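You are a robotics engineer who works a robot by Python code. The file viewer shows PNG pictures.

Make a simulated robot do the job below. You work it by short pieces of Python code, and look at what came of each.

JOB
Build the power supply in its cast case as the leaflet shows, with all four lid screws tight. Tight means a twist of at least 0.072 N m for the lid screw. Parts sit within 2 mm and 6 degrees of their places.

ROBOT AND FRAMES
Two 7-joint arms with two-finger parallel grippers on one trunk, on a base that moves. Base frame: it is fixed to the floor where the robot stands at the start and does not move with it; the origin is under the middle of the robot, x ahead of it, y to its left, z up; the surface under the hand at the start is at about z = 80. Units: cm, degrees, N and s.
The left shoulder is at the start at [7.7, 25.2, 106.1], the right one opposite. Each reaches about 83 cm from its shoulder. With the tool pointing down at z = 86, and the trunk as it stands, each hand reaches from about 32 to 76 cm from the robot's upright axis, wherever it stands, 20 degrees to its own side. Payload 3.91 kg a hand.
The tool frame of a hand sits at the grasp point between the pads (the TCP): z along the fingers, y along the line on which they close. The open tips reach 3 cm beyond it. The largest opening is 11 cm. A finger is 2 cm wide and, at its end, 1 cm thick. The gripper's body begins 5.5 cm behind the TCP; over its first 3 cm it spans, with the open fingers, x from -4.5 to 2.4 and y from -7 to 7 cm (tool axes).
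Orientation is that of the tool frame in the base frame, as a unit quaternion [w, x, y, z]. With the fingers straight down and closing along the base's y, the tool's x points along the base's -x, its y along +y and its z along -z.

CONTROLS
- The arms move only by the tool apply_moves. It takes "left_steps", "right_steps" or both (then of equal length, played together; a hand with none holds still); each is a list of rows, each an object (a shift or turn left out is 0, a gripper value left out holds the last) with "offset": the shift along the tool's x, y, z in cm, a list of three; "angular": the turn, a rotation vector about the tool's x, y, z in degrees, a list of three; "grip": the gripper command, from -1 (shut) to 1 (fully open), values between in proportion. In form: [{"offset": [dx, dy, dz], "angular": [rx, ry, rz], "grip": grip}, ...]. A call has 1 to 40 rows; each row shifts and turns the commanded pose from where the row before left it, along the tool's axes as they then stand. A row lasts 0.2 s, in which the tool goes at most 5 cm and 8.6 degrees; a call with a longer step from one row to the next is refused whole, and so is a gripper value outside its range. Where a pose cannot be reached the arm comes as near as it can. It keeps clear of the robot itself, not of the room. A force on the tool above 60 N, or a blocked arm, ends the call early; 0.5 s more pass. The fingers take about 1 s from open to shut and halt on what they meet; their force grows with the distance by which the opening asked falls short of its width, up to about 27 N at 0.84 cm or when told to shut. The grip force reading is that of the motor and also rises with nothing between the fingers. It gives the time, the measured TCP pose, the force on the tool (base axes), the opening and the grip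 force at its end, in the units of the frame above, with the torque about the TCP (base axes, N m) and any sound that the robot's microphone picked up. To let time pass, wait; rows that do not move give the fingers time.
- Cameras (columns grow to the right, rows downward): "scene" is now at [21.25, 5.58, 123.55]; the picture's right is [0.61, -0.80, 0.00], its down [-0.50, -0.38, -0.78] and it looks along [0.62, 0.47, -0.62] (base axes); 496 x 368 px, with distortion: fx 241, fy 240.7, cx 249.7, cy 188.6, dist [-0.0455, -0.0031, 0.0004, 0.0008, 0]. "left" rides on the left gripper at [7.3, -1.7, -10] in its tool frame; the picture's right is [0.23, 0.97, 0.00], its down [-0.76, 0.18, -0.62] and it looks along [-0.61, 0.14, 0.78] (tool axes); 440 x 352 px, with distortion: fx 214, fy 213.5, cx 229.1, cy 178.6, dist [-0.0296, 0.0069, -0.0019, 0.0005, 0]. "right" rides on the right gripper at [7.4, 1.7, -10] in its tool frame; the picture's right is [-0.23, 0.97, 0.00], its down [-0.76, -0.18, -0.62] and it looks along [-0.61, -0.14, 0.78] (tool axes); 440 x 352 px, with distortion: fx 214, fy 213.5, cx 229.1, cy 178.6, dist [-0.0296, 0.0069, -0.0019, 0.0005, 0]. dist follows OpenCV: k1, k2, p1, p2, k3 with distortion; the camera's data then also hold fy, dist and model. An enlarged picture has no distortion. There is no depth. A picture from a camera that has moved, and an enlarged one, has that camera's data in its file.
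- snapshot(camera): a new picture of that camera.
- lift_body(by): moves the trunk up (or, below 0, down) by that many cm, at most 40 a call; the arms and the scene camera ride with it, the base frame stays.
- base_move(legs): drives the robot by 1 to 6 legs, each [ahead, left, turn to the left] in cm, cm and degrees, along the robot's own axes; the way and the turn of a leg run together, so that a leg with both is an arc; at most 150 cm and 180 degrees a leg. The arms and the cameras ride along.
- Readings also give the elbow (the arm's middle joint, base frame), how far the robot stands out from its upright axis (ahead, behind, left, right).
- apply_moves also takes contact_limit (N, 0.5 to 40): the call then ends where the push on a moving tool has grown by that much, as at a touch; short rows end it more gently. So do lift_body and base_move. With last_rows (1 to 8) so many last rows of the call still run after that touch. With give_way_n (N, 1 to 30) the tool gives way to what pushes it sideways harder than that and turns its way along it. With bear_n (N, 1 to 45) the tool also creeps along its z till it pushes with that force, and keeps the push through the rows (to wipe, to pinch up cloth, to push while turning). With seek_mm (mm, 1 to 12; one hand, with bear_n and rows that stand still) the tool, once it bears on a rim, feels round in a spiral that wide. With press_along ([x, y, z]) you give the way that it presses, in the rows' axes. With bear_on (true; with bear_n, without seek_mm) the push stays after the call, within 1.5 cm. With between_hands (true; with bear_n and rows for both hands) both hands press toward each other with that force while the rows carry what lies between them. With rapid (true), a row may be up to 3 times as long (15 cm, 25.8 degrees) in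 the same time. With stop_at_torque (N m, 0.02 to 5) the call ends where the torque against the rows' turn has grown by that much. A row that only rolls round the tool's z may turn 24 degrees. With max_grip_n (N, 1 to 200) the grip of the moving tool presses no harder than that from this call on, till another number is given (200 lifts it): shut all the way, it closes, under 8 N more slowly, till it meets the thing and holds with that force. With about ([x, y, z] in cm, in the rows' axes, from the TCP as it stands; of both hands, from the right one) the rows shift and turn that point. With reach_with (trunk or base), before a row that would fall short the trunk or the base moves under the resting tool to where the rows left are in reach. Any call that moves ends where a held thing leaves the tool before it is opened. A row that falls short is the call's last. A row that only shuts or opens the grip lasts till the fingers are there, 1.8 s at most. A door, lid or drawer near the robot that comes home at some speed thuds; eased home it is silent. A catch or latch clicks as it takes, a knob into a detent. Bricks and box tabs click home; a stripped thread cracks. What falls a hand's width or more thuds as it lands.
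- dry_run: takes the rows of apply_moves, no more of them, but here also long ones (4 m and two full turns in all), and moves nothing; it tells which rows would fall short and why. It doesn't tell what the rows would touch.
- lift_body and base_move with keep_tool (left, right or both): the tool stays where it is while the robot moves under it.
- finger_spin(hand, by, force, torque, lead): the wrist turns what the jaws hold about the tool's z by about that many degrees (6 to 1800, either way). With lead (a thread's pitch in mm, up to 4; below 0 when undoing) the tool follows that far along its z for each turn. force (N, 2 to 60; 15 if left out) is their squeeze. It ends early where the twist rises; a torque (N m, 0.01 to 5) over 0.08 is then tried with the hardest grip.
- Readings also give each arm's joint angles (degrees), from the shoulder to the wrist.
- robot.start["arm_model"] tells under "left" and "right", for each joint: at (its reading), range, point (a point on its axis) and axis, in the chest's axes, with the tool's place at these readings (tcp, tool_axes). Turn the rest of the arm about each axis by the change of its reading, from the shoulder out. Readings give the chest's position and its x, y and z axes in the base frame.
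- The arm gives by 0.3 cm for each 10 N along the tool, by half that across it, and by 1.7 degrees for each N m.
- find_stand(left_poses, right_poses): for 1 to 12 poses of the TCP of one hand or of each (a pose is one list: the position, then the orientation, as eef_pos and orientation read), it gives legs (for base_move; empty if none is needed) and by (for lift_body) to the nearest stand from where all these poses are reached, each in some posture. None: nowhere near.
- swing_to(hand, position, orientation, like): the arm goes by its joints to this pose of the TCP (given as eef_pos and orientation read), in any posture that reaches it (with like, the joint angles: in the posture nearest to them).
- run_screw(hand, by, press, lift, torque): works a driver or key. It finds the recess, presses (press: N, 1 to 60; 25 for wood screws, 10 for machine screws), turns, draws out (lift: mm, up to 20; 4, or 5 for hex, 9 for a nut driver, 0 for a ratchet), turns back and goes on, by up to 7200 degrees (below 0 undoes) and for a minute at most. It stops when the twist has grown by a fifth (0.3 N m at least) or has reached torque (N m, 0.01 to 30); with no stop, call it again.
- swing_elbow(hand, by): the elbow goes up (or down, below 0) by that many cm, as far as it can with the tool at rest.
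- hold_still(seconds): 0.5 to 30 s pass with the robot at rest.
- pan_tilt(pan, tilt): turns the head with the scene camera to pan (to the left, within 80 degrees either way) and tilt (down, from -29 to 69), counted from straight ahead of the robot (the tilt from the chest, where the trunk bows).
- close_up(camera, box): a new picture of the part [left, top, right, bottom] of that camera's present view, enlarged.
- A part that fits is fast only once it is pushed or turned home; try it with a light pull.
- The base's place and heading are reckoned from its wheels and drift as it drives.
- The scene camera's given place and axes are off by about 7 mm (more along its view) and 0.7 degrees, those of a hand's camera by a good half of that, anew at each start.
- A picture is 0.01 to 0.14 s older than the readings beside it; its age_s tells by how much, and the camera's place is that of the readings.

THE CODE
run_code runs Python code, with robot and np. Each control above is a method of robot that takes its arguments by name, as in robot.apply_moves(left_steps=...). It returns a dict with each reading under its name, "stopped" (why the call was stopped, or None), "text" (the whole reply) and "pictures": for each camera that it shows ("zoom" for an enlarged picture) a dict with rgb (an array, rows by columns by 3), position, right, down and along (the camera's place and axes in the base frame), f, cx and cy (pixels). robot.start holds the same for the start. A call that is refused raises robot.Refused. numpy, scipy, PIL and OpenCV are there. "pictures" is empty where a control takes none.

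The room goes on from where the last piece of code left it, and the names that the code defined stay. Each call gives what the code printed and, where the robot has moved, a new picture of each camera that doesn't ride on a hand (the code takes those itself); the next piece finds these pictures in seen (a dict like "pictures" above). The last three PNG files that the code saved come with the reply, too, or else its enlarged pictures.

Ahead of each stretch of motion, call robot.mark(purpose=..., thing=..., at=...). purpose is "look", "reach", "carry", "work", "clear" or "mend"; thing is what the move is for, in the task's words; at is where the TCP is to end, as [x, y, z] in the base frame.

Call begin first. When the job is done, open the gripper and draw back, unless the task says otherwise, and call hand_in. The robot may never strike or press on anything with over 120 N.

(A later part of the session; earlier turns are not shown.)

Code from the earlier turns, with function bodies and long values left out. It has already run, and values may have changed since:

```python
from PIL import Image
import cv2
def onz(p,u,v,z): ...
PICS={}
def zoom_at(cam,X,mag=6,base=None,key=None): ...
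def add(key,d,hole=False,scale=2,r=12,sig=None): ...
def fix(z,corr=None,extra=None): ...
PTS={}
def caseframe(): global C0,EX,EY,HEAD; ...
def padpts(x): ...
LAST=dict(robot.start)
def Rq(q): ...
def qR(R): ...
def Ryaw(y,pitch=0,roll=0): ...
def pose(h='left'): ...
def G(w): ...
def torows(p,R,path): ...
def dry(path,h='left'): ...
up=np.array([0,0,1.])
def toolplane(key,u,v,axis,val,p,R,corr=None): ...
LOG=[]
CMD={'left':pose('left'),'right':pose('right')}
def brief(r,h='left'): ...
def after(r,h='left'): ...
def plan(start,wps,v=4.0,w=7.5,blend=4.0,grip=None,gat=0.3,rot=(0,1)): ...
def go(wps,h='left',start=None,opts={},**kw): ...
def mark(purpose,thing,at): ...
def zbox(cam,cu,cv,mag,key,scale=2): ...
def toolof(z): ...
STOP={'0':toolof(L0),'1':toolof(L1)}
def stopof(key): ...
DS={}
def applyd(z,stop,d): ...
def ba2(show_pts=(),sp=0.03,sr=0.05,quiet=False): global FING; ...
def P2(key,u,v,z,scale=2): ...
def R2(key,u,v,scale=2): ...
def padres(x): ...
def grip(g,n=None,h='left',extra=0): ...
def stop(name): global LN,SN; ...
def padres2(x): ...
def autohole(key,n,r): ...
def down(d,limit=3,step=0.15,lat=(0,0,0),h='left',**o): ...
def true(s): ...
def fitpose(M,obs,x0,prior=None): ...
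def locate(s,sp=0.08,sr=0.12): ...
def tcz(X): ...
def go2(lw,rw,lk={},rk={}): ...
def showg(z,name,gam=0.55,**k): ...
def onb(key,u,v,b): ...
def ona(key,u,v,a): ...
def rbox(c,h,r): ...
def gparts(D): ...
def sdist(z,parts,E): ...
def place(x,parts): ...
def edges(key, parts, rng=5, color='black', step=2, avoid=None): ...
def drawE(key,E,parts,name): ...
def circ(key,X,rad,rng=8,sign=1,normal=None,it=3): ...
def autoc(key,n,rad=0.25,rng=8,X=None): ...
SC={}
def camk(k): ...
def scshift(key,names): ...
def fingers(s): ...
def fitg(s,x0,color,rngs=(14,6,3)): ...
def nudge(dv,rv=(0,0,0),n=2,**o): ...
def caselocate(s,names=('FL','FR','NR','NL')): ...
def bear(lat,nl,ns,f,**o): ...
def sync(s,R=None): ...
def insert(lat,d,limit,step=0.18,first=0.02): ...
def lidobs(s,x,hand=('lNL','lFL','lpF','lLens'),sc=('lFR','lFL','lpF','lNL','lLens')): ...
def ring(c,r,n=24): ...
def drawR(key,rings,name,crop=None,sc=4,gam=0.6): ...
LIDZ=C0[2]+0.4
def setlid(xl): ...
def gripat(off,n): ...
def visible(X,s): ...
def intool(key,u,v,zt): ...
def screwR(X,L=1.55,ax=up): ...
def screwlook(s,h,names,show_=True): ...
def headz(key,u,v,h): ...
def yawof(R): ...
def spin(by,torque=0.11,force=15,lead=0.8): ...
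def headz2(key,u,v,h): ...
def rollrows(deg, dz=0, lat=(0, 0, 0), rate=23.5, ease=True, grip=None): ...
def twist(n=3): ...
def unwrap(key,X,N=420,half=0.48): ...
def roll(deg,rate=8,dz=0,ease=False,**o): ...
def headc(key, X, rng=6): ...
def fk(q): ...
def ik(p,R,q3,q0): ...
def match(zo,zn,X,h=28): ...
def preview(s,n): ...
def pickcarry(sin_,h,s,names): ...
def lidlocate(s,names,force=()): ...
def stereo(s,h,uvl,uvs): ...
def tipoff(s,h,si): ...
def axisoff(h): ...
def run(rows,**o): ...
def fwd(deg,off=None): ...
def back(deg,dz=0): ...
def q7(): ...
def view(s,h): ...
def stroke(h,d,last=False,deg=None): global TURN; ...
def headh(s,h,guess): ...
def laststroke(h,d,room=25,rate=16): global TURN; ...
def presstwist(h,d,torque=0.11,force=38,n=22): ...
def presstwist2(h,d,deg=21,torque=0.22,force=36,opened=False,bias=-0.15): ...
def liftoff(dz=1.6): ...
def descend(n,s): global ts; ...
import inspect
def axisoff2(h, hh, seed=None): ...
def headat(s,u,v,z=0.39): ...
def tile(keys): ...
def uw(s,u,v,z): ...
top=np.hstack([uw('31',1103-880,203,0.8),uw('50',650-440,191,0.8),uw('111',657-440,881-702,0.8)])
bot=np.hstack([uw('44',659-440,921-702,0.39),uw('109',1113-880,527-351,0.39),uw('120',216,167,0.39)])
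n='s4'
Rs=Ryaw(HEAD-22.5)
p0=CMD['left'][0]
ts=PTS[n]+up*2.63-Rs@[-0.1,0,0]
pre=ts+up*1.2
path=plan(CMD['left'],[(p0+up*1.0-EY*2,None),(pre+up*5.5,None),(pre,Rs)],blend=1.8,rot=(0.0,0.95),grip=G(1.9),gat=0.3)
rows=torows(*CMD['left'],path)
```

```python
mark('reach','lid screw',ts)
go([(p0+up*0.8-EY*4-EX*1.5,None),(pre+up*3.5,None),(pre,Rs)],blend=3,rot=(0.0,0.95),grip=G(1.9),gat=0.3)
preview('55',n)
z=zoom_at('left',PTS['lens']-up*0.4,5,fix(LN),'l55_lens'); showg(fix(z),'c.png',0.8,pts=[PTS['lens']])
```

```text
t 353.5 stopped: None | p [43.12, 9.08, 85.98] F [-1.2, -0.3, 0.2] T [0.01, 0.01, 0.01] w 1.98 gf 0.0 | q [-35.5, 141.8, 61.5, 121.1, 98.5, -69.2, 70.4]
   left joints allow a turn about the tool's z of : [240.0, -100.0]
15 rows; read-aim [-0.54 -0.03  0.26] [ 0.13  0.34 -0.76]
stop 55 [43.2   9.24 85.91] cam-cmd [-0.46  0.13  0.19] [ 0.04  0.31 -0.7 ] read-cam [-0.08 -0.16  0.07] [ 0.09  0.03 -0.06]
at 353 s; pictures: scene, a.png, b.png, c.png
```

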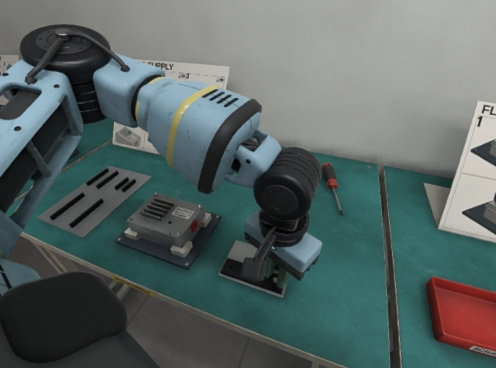

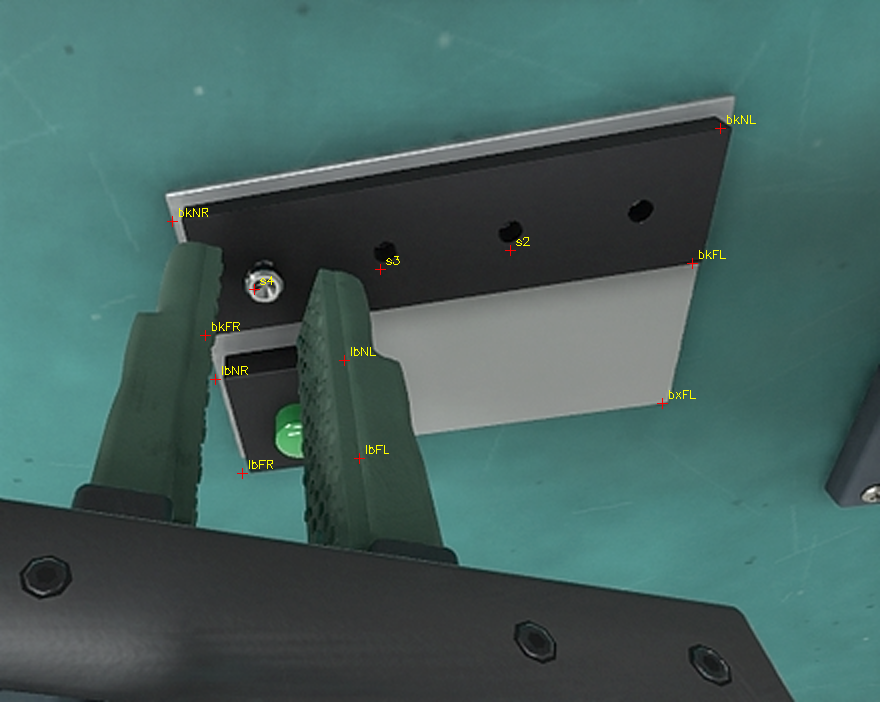

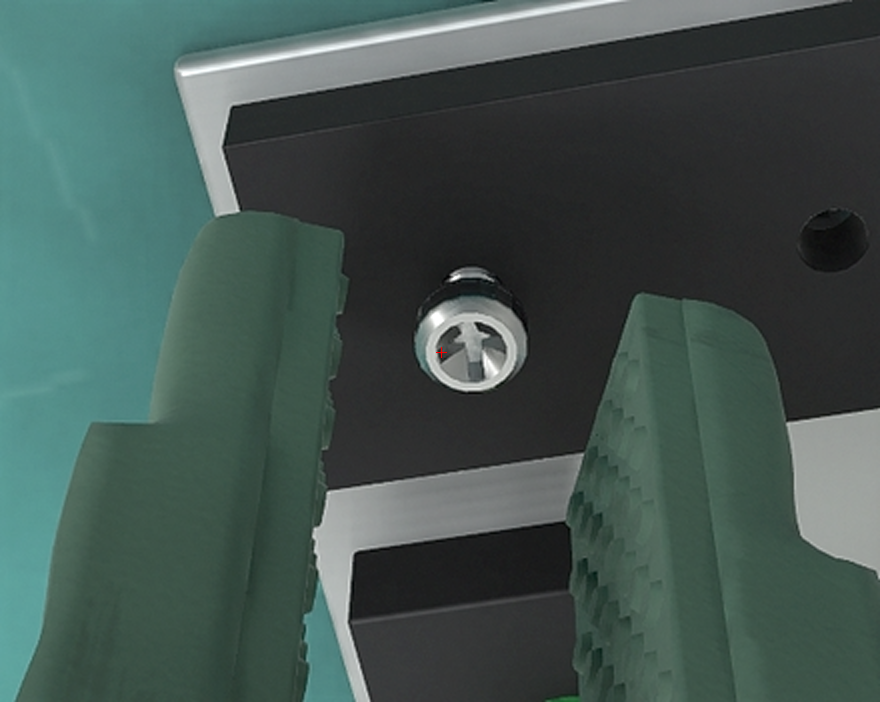

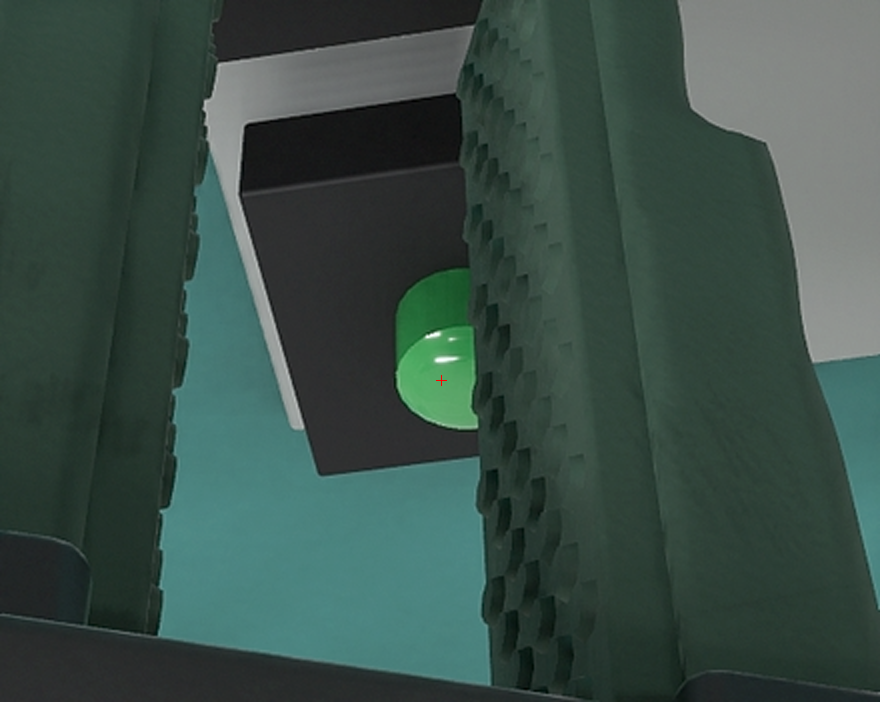

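```python
add('l55_a',{'bkNL':(731,128),'bkFL':(700,262),'bxFL':(669,402)},sig=0.7)
add('l55_s',{'s4':(471,352),'bkNR':(222,147),'lbNR':(349,622)},sig=1.5)
add('l55_lens',{'lbFR':(319,476)},sig=1.5)
p,R=locate('55',sp=0.2)
sin_=descend(n,'56')
```

```text
locate 55 [ 0.02 -0.23  0.01  0.04 -0.    0.  ] res [0.62 0.55 0.74 0.5  0.33 0.28 0.7 ] true-cmd [-0.44 -0.1   0.2 ] [ 0.07  0.31 -0.7 ]
t 354.9 stopped: None | p [43.51, 9.21, 84.25] F [-0.5, 0.6, 0.8] T [0.0, 0.05, 0.01] w 1.98 gf 0.1 | q [-37.0, 142.0, 60.1, 120.5, 96.3, -67.3, 71.4]
   left joints allow a turn about the tool's z of : [240.0, -100.0]
4 rows; read-aim [-0.15  0.1  -0.27] [-0.34  0.13 -0.07]
stop 56 [43.5   9.25 84.29] cam-cmd [-0.15  0.14 -0.23] [-0.43  0.02  0.15] read-cam [ 0.01 -0.04 -0.04] [ 0.09  0.11 -0.22]
in tool [-0.3   0.09  2.63]
at 355 s; pictures: scene, c.png
```

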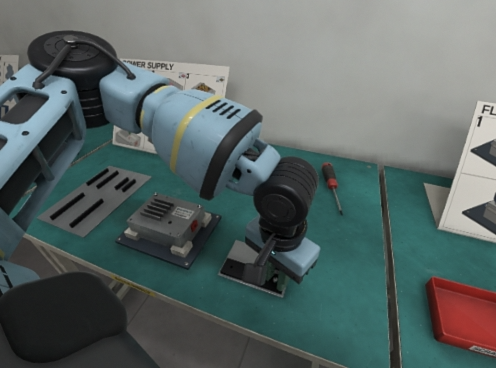

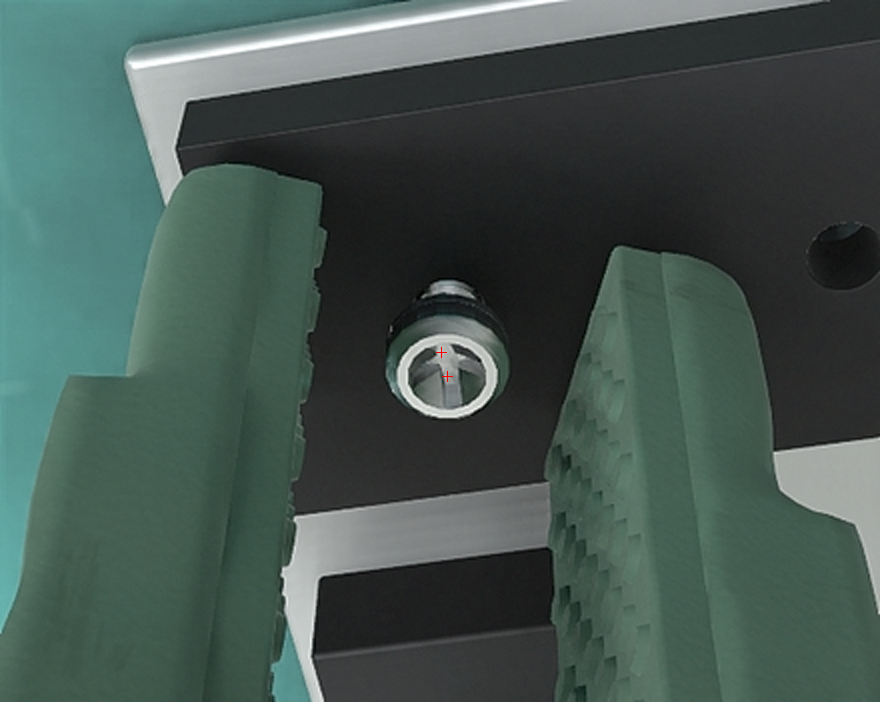

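```python
add('l56_s',{'s4':(447,376),'bkNR':(175,150),'lbNR':(312,658)},sig=1.0)
DS['56']=DS['55'].copy()
z=zoom_at('left',(PTS['bkFL']+PTS['bkNL'])/2,4,fix(LN),'l56_a'); showg(camk('l56_a'),'a.png',0.8,pts=[PTS['bkFL'],PTS['bkNL']])
p,R=locate('56',sp=np.array([.2,.2,.07])); print(R.T@(PTS['s4']-p))
```

```text
locate 56 [ 0.09 -0.17  0.01  0.02 -0.02 -0.06] res [0.59 1.21 0.71] true-cmd [-0.06 -0.03 -0.22] [-0.41  0.01  0.09]
[-0.16  0.05  2.41]
at 355 s; pictures: a.png
```

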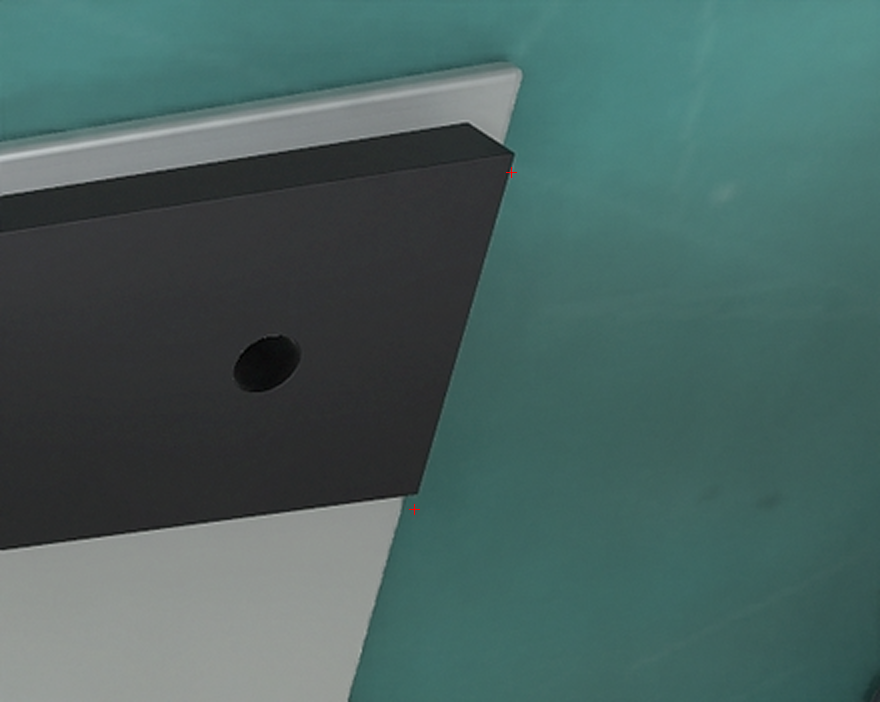

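```python
CMD['left']=(p,R)
gripat([-0.05,0.04,-0.13],200); assert 0.6<LAST['left_width']<1.0
h='hNL'; Rs=Ryaw(HEAD+60); p0=CMD['left'][0]; above=PTS[h]+up*(2.55+1.58+1.0)-Rs@[-0.1,0,0]
mark('carry','lid screw',above-up*1.8)
go([(p0+up*7.8,None),(above+up*1.6,None),(above,Rs)],blend=3.0,v=3.8,rot=(0.05,0.93))
s='57'; p,R=stop(s)
z=zoom_at('left',PTS[h]+up*1.2,5,fix(LN),'l%s_s'%s); z2=zoom_at('scene',PTS[h]+up*1.2,9,fix(SN),'s%s_s'%s)
p,R=lidlocate(s,(h,'hLens','hpN'),force=(h,))
showg(camk('l%s_s'%s),'a.png',0.75,pts=[PTS[h],p+R@[-0.1,0,2.55]]); showg(fix(z2),'b.png',0.75,pts=[PTS[h],p+R@[-0.1,0,2.55]])
```

```text
t 355.5 stopped: None | p [43.69, 9.32, 84.41] F [1.2, 0.5, -0.6] T [0.02, 0.0, -0.01] w 0.79 gf 27.7 | q [-36.9, 141.8, 60.2, 120.4, 96.6, -67.4, 71.0]
   left joints allow a turn about the tool's z of : [240.0, -100.0]
t 358.9 stopped: None | p [34.59, 40.19, 90.72] F [-0.3, 0.4, -0.4] T [0.0, -0.01, 0.02] w 0.8 gf 26.9 | q [-9.0, 79.6, 53.6, 124.9, 90.3, -103.9, 103.8]
   left joints allow a turn about the tool's z of : [270.0, -60.0]
15 rows; read-aim [-0.04  0.15 -0.01] [-0.09 -0.07 -0.28]
stop 57 [34.55 40.29 90.76] cam-cmd [-0.08  0.26  0.03] [-0.14 -0.1  -0.2 ] read-cam [ 0.04 -0.1  -0.04] [ 0.05  0.03 -0.08]
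l57_hNL hNL uv 230.4 196.6 r 0.284 e 0.000 ok
l57_hLens hLens uv 244.4 184.1 r 0.422 e 0.000 ok
locate 57 [ 0.17 -0.38 -0.01 -0.02 -0.01  0.3 ] res [0.09 0.08] true-cmd [ 0.09 -0.12  0.02] [-0.16 -0.11  0.09]
at 359 s; pictures: scene, a.png, b.png
```

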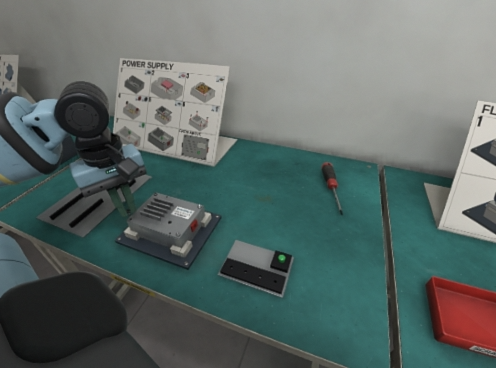

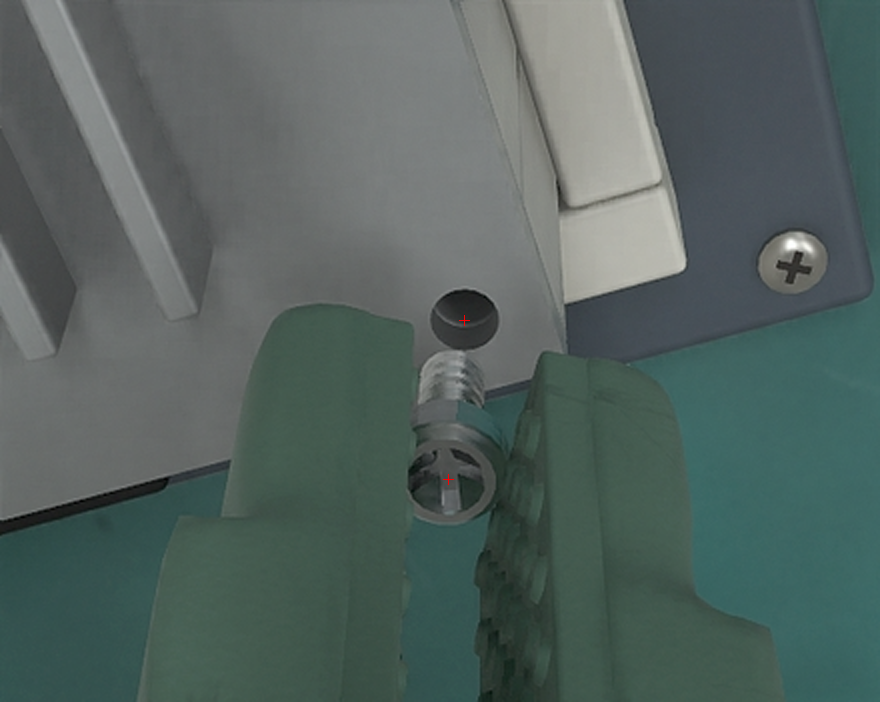

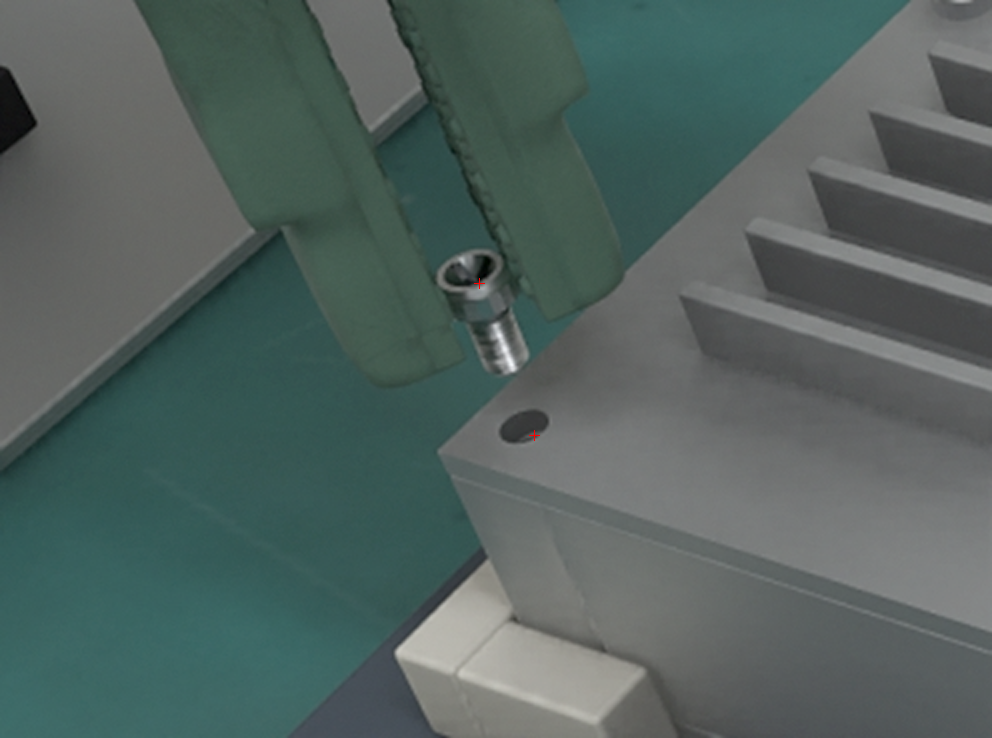

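```python
si=stereo('57','hNL',(450,481),(470,270)); d=tipoff('57','hNL',si); CMD['left']=true('57')
p,R=true('57'); tip=p+R@(si+[0,0,1.58])
showg(camk('l57_s'),'a.png',0.75,pts=[tip+0.25*np.array([np.cos(a),np.sin(a),0]) for a in np.arange(8)*np.pi/4]); showg(camk('s57_s'),'b.png',0.75,pts=[PTS[h]]+[tip+0.25*np.array([np.cos(a),np.sin(a),0]) for a in np.arange(8)*np.pi/4])
```

```text
scene shift [0.01 0.23 0.  ] 0.28181477920678477 0.003483645627985532
in tool [-0.02 -0.01  2.42] [0.01 0.01] tip-hole [ 0.03 -0.23  1.15]
tip-hole [ 0.03 -0.23  1.15]
at 359 s; pictures: a.png, b.png
```

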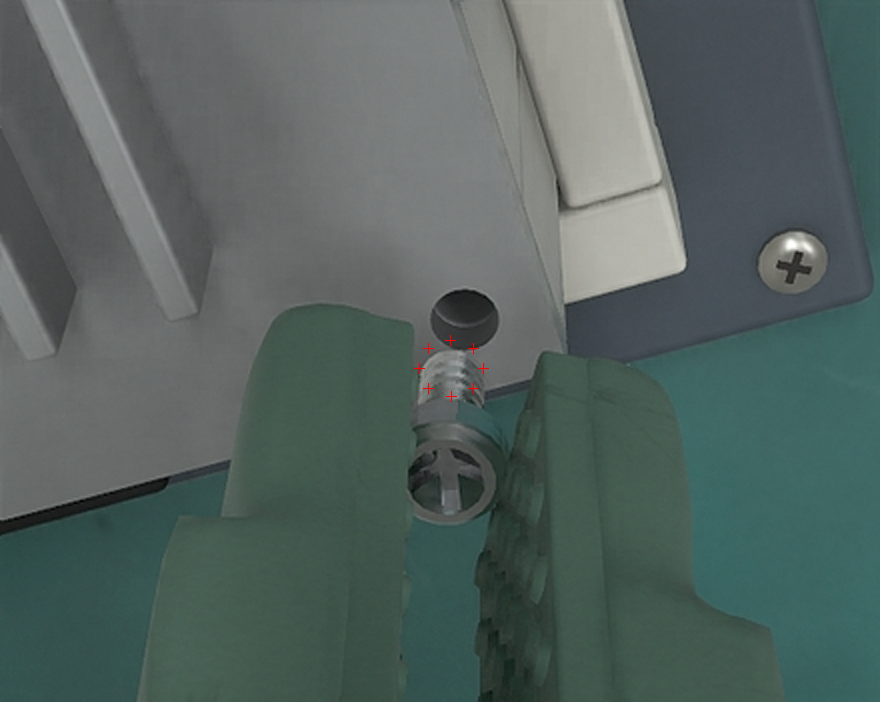

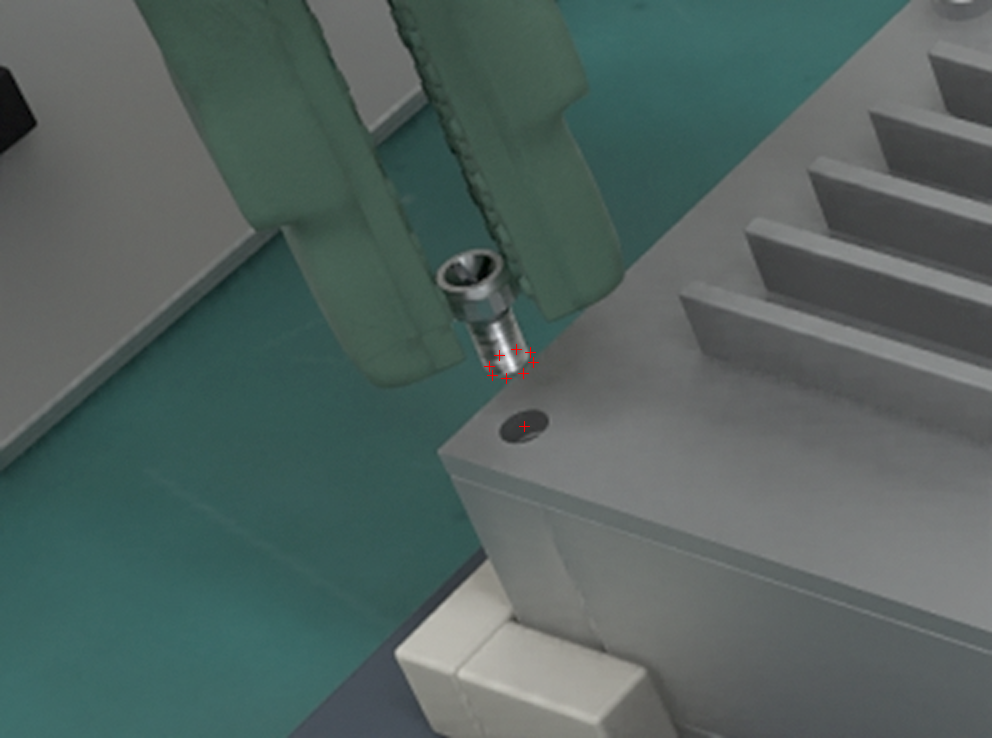

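```python
si=np.array([-0.1,-0.01,2.5]); d=tipoff('57','hNL',si)
nudge(-d+up*0.25,n=3)
s='58'; stop(s); p,R=lidlocate(s,('hLens','hpN','hpF'))
z=zoom_at('left',PTS[h]+up*0.8,6,fix(LN),'l%s_s'%s); z2=zoom_at('scene',PTS[h]+up*0.8,10,fix(SN),'s%s_s'%s); SC[s]=SC['57']
d=tipoff(s,h,si); tip=PTS[h]+d; ring=[0.25*np.array([np.cos(a),np.sin(a),0]) for a in np.arange(8)*np.pi/4]
showg(camk('l58_s'),'a.png',0.75,pts=[PTS[h]+q*1.14 for q in ring]); showg(camk('s58_s'),'b.png',0.75,pts=[PTS[h]])
```

```text
tip-hole [ 0.07 -0.16  1.07]
t 359.8 stopped: None | p [34.54, 40.29, 90.03] F [-0.5, 0.4, -0.5] T [0.0, -0.01, 0.01] w 0.8 gf 26.9 | q [-9.5, 79.1, 52.7, 124.9, 89.3, -103.0, 103.3]
   left joints allow a turn about the tool's z of : [270.0, -60.0]
stop 58 [34.71 40.35 90.02] cam-cmd [0.1  0.3  0.09] [-0.   -0.01 -0.26] read-cam [-0.17 -0.06  0.01] [ 0.08  0.05 -0.11]
l58_hLens hLens uv 229.2 180.4 r 0.423 e 0.000 ok
l58_hpF hpF uv 228.1 193.1 r 0.230 e 0.002 ok
locate 58 [ 0.   -0.32 -0.03 -0.01  0.01  0.18] res [0.08 0.07] true-cmd [ 0.1  -0.02  0.06] [-0.01 -0.   -0.08]
tip-hole [ 0.09 -0.05  0.31]
at 360 s; pictures: scene, a.png, b.png
```

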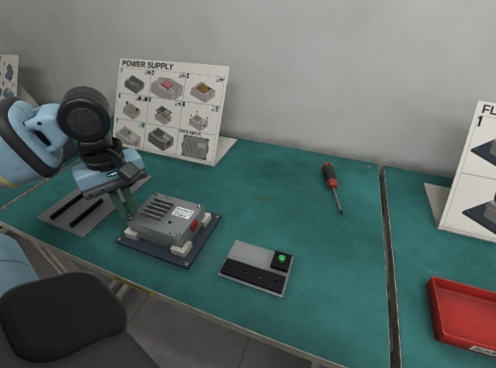

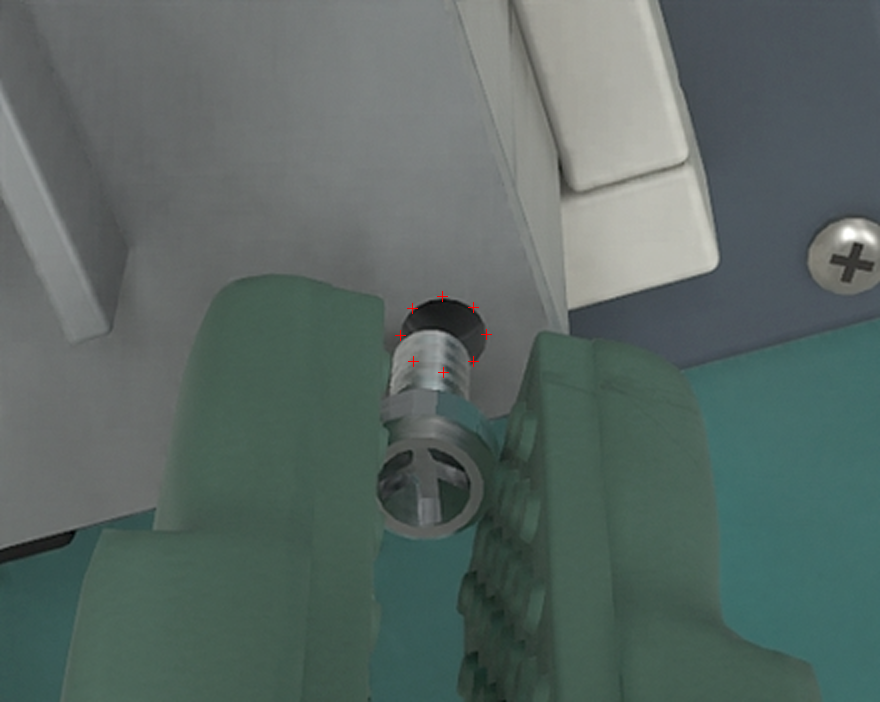

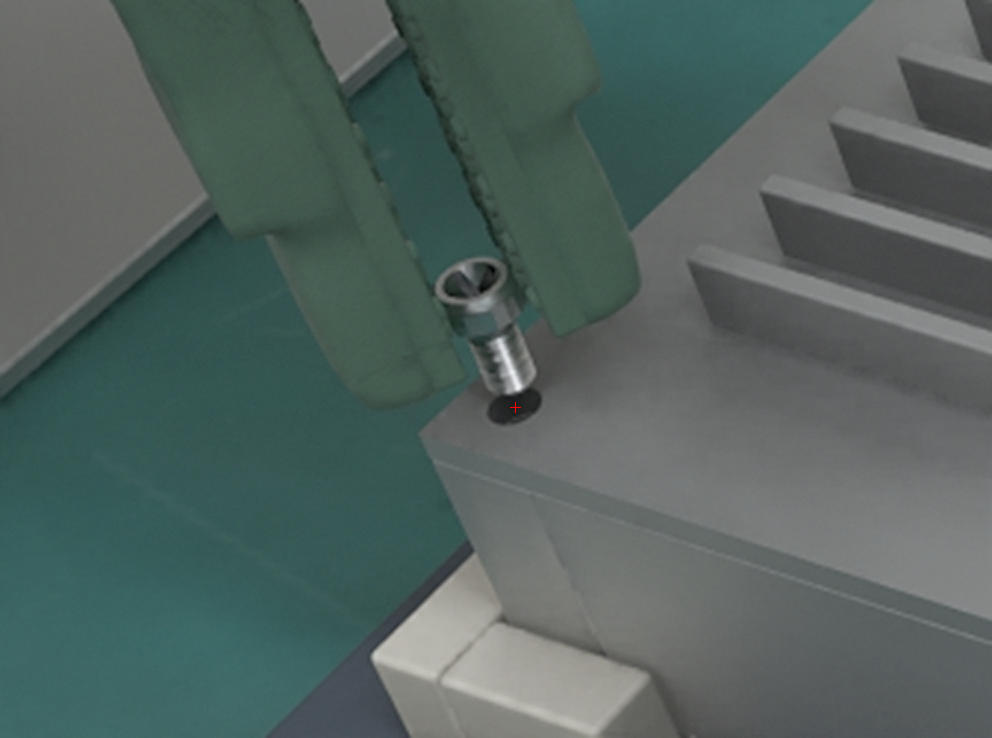

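```python
CMD['left']=true('58'); R=CMD['left'][1]
insert(-d*[0.85,0.85,0]+R[:,0]*0.03,1.3,4,step=0.16,first=0.03)
s,d=axisoff2(h,0.8,'58'); hh,X=headh(s,h,0.8); view(s,h); V0=unwrap('l%s_s'%s,X); Image.fromarray(V0).save('c.png')
```

```text
t 362.7 stopped: stopped in row 10 (left hand): the force on the tool changed by as much as was asked; the commanded pose now lies on the row's line, as far along as the tool got | p [34.5, 40.39, 89.01] F [0.1, 0.0, 0.4] T [0.01, -0.04, 0.01] w 0.8 gf 26.9 | q [-13.9, 78.9, 55.0, 125.3, 88.5, -100.9, 103.0]
   left joints allow a turn about the tool's z of : [270.0, -60.0]
   stopped in row 10 (left hand) : the force on the tool changed by as much as was asked; the commanded pose now lies on the row's line, as far along as the tool got
stop 121 [34.4  40.36 88.93] cam-cmd [-0.22  0.34 -0.08] [-0.01 -0.04 -0.22] read-cam [0.1  0.03 0.08] [ 0.09 -0.08 -0.16]
locate 121 [ 0.21 -0.31 -0.   -0.   -0.   -0.  ] res [0.1] true-cmd [-0.01  0.02 -0.08] [-0.02 -0.04 -0.22]
l121_hLens hLens uv 244.9 188.7 r 0.422 e 0.000 ok
l121_hpF hpF uv 241.9 193.0 r 0.230 e 0.002 ok
l121_hFL head 239.0 189.6
locate 121 [ 0.19 -0.29 -0.02  0.02 -0.03 -0.04] res [0.94 0.18 0.3  0.23] true-cmd [-0.03  0.04 -0.1 ] [ 0.01 -0.07 -0.26]
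>> tips-hole [-0.02  0.02  0.33] tilt [ 0.18 -0.17] yaw 60
>> head height 0.81 side 0.02
at 363 s; pictures: scene, a.png, b.png, c.png
```

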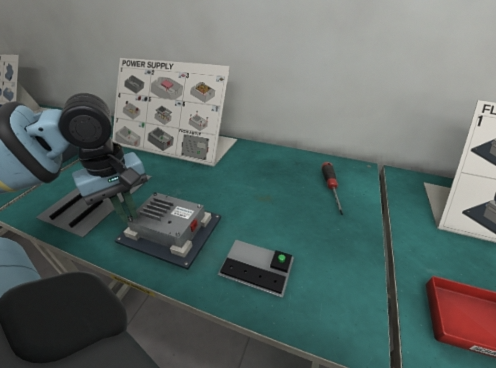

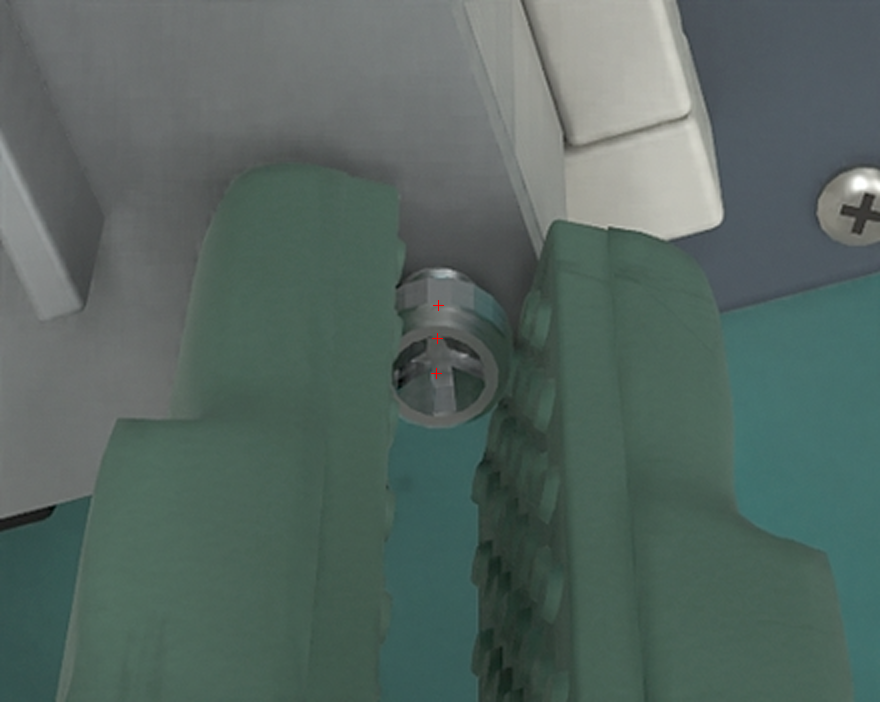

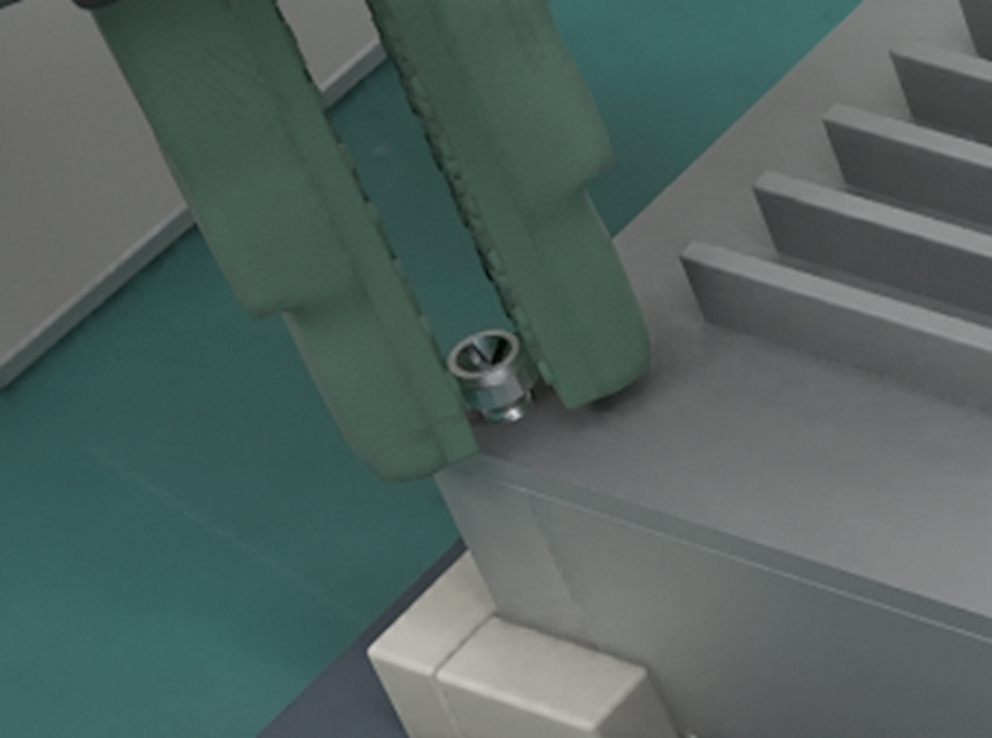

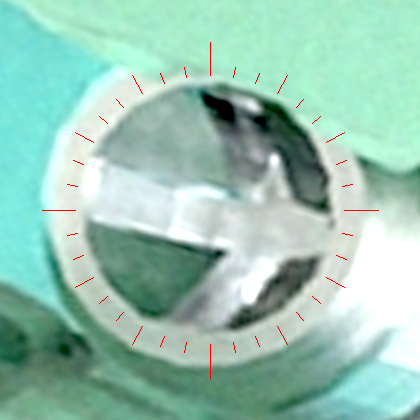

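```python
mark('work','lid screw',CMD['left'][0]-up*0.25)
TURN=q7()+161; fwd(TURN); back(159-q7()); s,d=axisoff2(h,0.82-0.08*TURN/360,s); headh(s,h,0.82-0.08*TURN/360); view(s,h)
```

```text
t 365.9 stopped: None | p [34.6, 40.41, 88.91] F [-0.1, 0.9, -0.3] T [0.03, -0.01, -0.01] w 0.8 gf 26.8 | q [-14.8, 79.2, 55.5, 125.4, 88.3, -100.7, -160.6]
   left joints allow a turn about the tool's z of : [10.0, -330.0]
t 369.7 stopped: None | p [34.6, 40.38, 88.89] F [0.9, -0.6, -0.2] T [-0.04, 0.0, 0.0] w 1.35 gf 0.1 | q [-12.3, 78.9, 53.3, 125.4, 87.9, -101.2, 159.4]
   left joints allow a turn about the tool's z of : [330.0, -10.0]
stop 122 [34.57 40.33 88.88] cam-cmd [-0.03  0.27  0.02] [ 0.41 -0.02  0.52] read-cam [0.03 0.05 0.01] [ 0.08  0.06 -0.14]
locate 122 [ 0.18 -0.27 -0.01 -0.   -0.    0.  ] res [0.1] true-cmd [ 0.15 -0.01  0.02] [ 0.41 -0.02  0.52]
l122_hLens hLens uv 199.0 113.2 r 0.423 e 0.000 ok
l122_hpF hpF uv 212.1 130.6 r 0.232 e 0.000 ok
l122_hpN hpN uv 194.0 139.5 r 0.230 e 0.000 ok
l122_hFL head 217.0 207.2
locate 122 [ 0.16 -0.27 -0.02 -0.19  0.12 -0.22] res [0.44 3.66 0.56 1.96 1.05] true-cmd [ 0.14 -0.    0.01] [0.22 0.1  0.3 ]
>> tips-hole [ 0.02 -0.    0.28] tilt [0.08 0.05] yaw 116
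>> head height 0.78 side 0.01
at 370 s; pictures: scene, a.png, b.png
```

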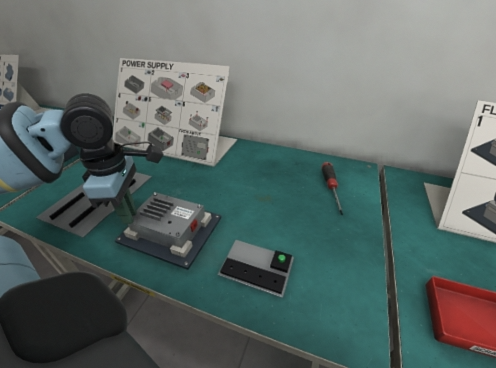

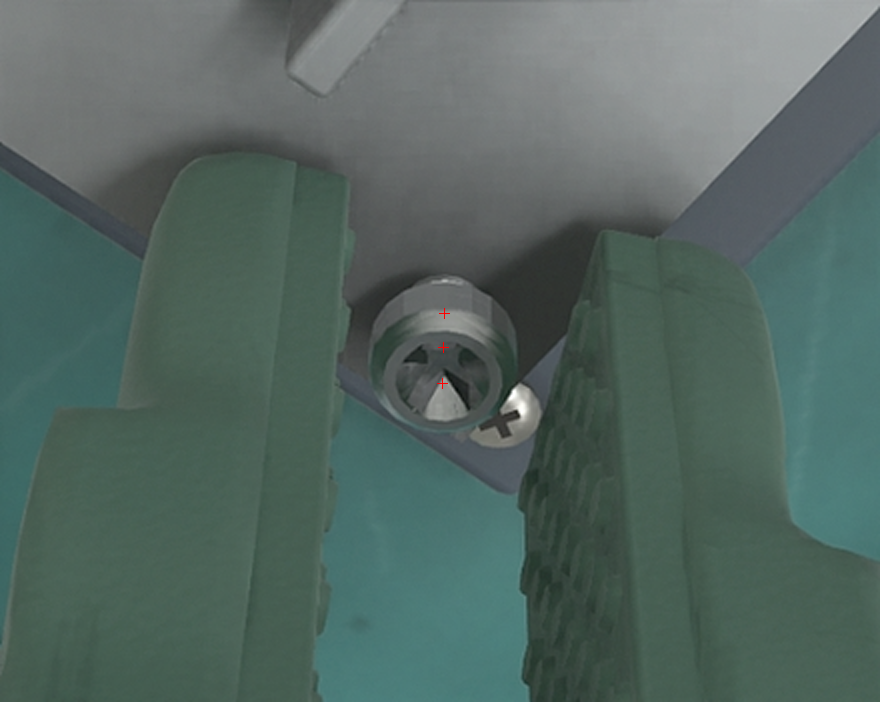

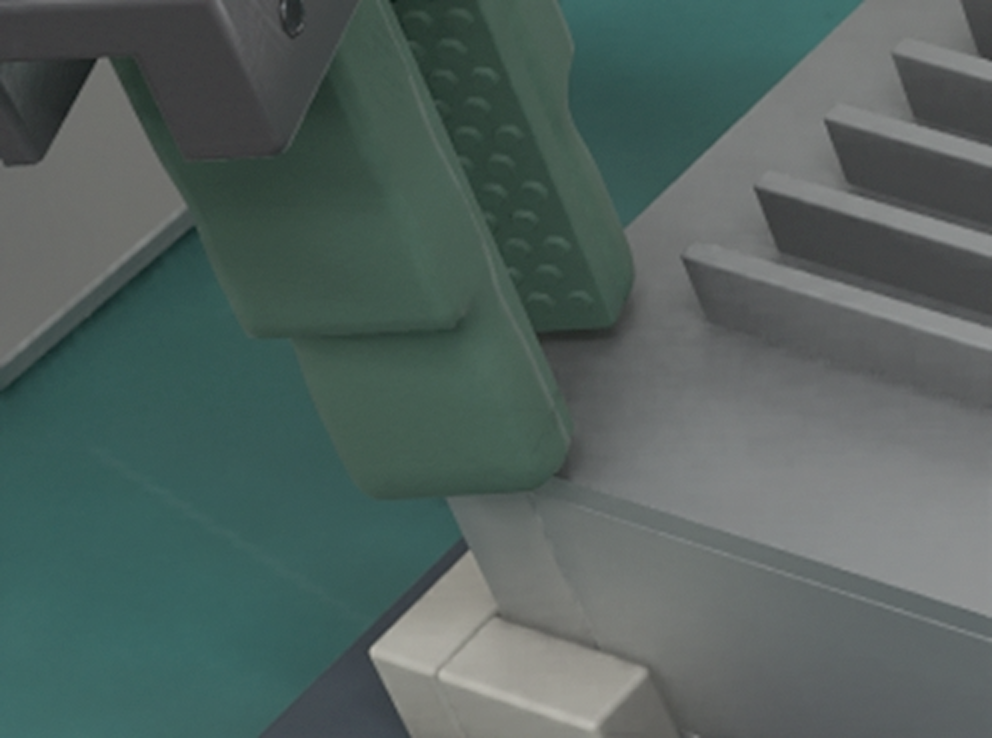

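```python
VS=[]
for i in range(4):
    stroke(h,d); back(159-q7(),dz=0 if i<1 else -0.06); s,d=axisoff2(h,0.82-0.08*TURN/360,s); hh,X=headh(s,h,0.82-0.08*TURN/360); VS.append(unwrap('l%s_s'%s,X,N=330))
    if np.hypot(*d[:2])>0.22 or d[2]<-0.02: print('check'); break
view(s,h); Image.fromarray(np.hstack(VS)).save('c.png')
```

```text
t 373.6 stopped: None | p [34.6, 40.35, 88.87] F [2.0, 1.4, 2.5] T [0.04, -0.03, -0.01] w 0.79 gf 27.1 | q [-12.3, 78.8, 53.1, 125.3, 87.9, -101.0, -160.6]
   left joints allow a turn about the tool's z of : [10.0, -330.0]
TURN 583.4
t 377.4 stopped: None | p [34.59, 40.48, 88.74] F [0.0, 0.3, -0.1] T [-0.01, 0.0, -0.02] w 1.4 gf 0.0 | q [-14.3, 79.1, 55.1, 125.2, 88.4, -100.8, 159.2]
   left joints allow a turn about the tool's z of : [330.0, -10.0]
stop 123 [34.52 40.44 88.82] cam-cmd [-0.21  0.38  0.03] [-0.08  0.08  0.03] read-cam [ 0.07  0.04 -0.08] [ 0.07  0.1  -0.15]
locate 123 [ 0.21 -0.4  -0.01 -0.   -0.    0.  ] res [0.12] true-cmd [ 0.   -0.02  0.02] [-0.08  0.08  0.04]
l123_hLens hLens uv 183.1 101.3 r 0.426 e 0.000 ok
l123_hpF hpF uv 195.2 133.0 r 0.233 e 0.000 ok
l123_hpN hpN uv 182.5 123.0 r 0.232 e 0.000 ok
l123_hFL head 205.9 221.9
locate 123 [ 0.16 -0.35 -0.1  -0.13  0.09 -1.03] res [0.6  3.66 0.54 1.68 1.05] true-cmd [-0.05  0.03 -0.07] [-0.21  0.17 -1.  ]
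>> tips-hole [-0.04  0.03  0.14] tilt [-0.09 -0.16] yaw 115
>> head height 0.71 side 0.00
t 381.3 stopped: None | p [34.51, 40.36, 88.69] F [-1.8, 1.7, 1.2] T [0.07, 0.03, -0.02] w 0.78 gf 26.8 | q [-14.6, 79.3, 55.0, 125.2, 88.2, -100.5, -160.1]
   left joints allow a turn about the tool's z of : [10.0, -330.0]
TURN 902.5999999999999
t 385.1 stopped: None | p [34.48, 40.33, 88.69] F [0.5, 0.1, -0.8] T [0.04, -0.03, 0.01] w 1.42 gf 0.0 | q [-11.7, 78.8, 52.5, 125.3, 87.9, -101.2, 159.3]
   left joints allow a turn about the tool's z of : [330.0, -10.0]
stop 124 [34.69 40.42 88.65] cam-cmd [-0.02  0.34 -0.12] [ 0.2  -0.06  1.11] read-cam [-0.21 -0.09  0.04] [ 0.01  0.08 -0.12]
locate 124 [ 0.01 -0.39 -0.   -0.   -0.    0.  ] res [0.1] true-cmd [-0.01 -0.05 -0.12] [ 0.2  -0.06  1.11]
l124_hLens hLens uv 171.5 106.7 r 0.423 e 0.000 ok
l124_hpF hpF uv 186.2 139.5 r 0.231 e 0.000 ok
l124_hpN hpN uv 170.0 127.5 r 0.231 e 0.000 ok
l124_hFL head 197.8 211.2
locate 124 [ 0.01 -0.38  0.01 -0.14  0.06 -1.1 ] res [0.58 3.28 0.37 1.59 1.28] true-cmd [-0.01 -0.04 -0.11] [0.05 0.   0.01]
>> tips-hole [-0.03 -0.02  0.08] tilt [-0.09 -0.1 ] yaw 115
>> head height 0.64 side 0.01
t 388.9 stopped: None | p [34.64, 40.41, 88.6] F [2.7, 2.0, 2.7] T [0.04, -0.05, 0.04] w 0.81 gf 27.1 | q [-12.5, 78.5, 53.1, 125.5, 87.5, -100.7, -160.4]
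   left joints allow a turn about the tool's z of : [10.0, -330.0]
TURN 1221.8999999999999
t 392.7 stopped: None | p [34.68, 40.36, 88.6] F [0.9, 0.0, 0.1] T [0.02, 0.0, -0.02] w 1.4 gf 0.0 | q [-12.3, 78.9, 52.6, 125.1, 87.9, -100.6, 159.1]
   left joints allow a turn about the tool's z of : [330.0, -10.0]
stop 125 [34.64 40.39 88.73] cam-cmd [-0.06  0.35  0.09] [ 0.08 -0.05  0.96] read-cam [ 0.04 -0.03 -0.13] [-0.18  0.05 -0.09]
locate 125 [ 0.19 -0.46 -0.01 -0.   -0.    0.  ] res [0.13] true-cmd [ 0.13 -0.11  0.08] [ 0.07 -0.05  0.96]
l125_hLens hLens uv 187.4 120.1 r 0.427 e 0.000 ok
l125_hpF hpF uv 197.0 139.0 r 0.233 e 0.000 ok
l125_hpN hpN uv 184.8 145.6 r 0.232 e 0.000 ok
l125_hFL head 202.3 212.5
locate 125 [ 0.11 -0.4  -0.12 -0.16  0.08 -0.26] res [1.07 3.4  0.44 1.69 0.74] true-cmd [ 0.05 -0.04 -0.03] [-0.09  0.03  0.71]
>> tips-hole [ 0.   -0.08  0.03] tilt [-0.12 -0.19] yaw 116
>> head height 0.59 side 0.01
t 396.6 stopped: None | p [34.64, 40.4, 88.6] F [-0.6, 0.7, 2.9] T [-0.05, 0.01, 0.01] w 0.78 gf 27.1 | q [-14.3, 78.9, 54.9, 125.4, 87.9, -100.4, -160.3]
   left joints allow a turn about the tool's z of : [10.0, -330.0]
TURN 1541.0
t 400.7 stopped: None | p [34.61, 40.41, 88.6] F [-0.5, 0.5, 3.1] T [0.01, 0.03, 0.01] w 1.38 gf 0.0 | q [-11.6, 78.7, 52.1, 125.3, 87.6, -101.1, 159.6]
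   left joints allow a turn about the tool's z of : [330.0, -10.0]
stop 126 [34.64 40.47 88.61] cam-cmd [-0.09  0.42 -0.08] [ 0.31 -0.2   0.59] read-cam [-0.03 -0.06 -0.01] [-0.01  0.04 -0.21]
locate 126 [ 0.04 -0.41 -0.   -0.   -0.    0.  ] res [0.1] true-cmd [-0.05  0.01 -0.08] [ 0.31 -0.2   0.59]
l126_hLens hLens uv 185.1 111.8 r 0.423 e 0.000 ok
l126_hpF hpF uv 195.9 116.5 r 0.231 e 0.000 ok
l126_hpN hpN uv 181.0 143.0 r 0.230 e 0.000 ok
l126_hFL head 200.4 199.6
locate 126 [ 0.02 -0.38 -0.02 -0.18  0.09  0.03] res [0.6  3.64 0.5  1.84 0.62] true-cmd [-0.07  0.03 -0.1 ] [ 0.13 -0.12  0.62]
>> tips-hole [-0.05  0.03  0.01] tilt [-0.   -0.06] yaw 116
>> head height 0.50 side 0.00
at 401 s; pictures: scene, a.png, b.png, c.png
```

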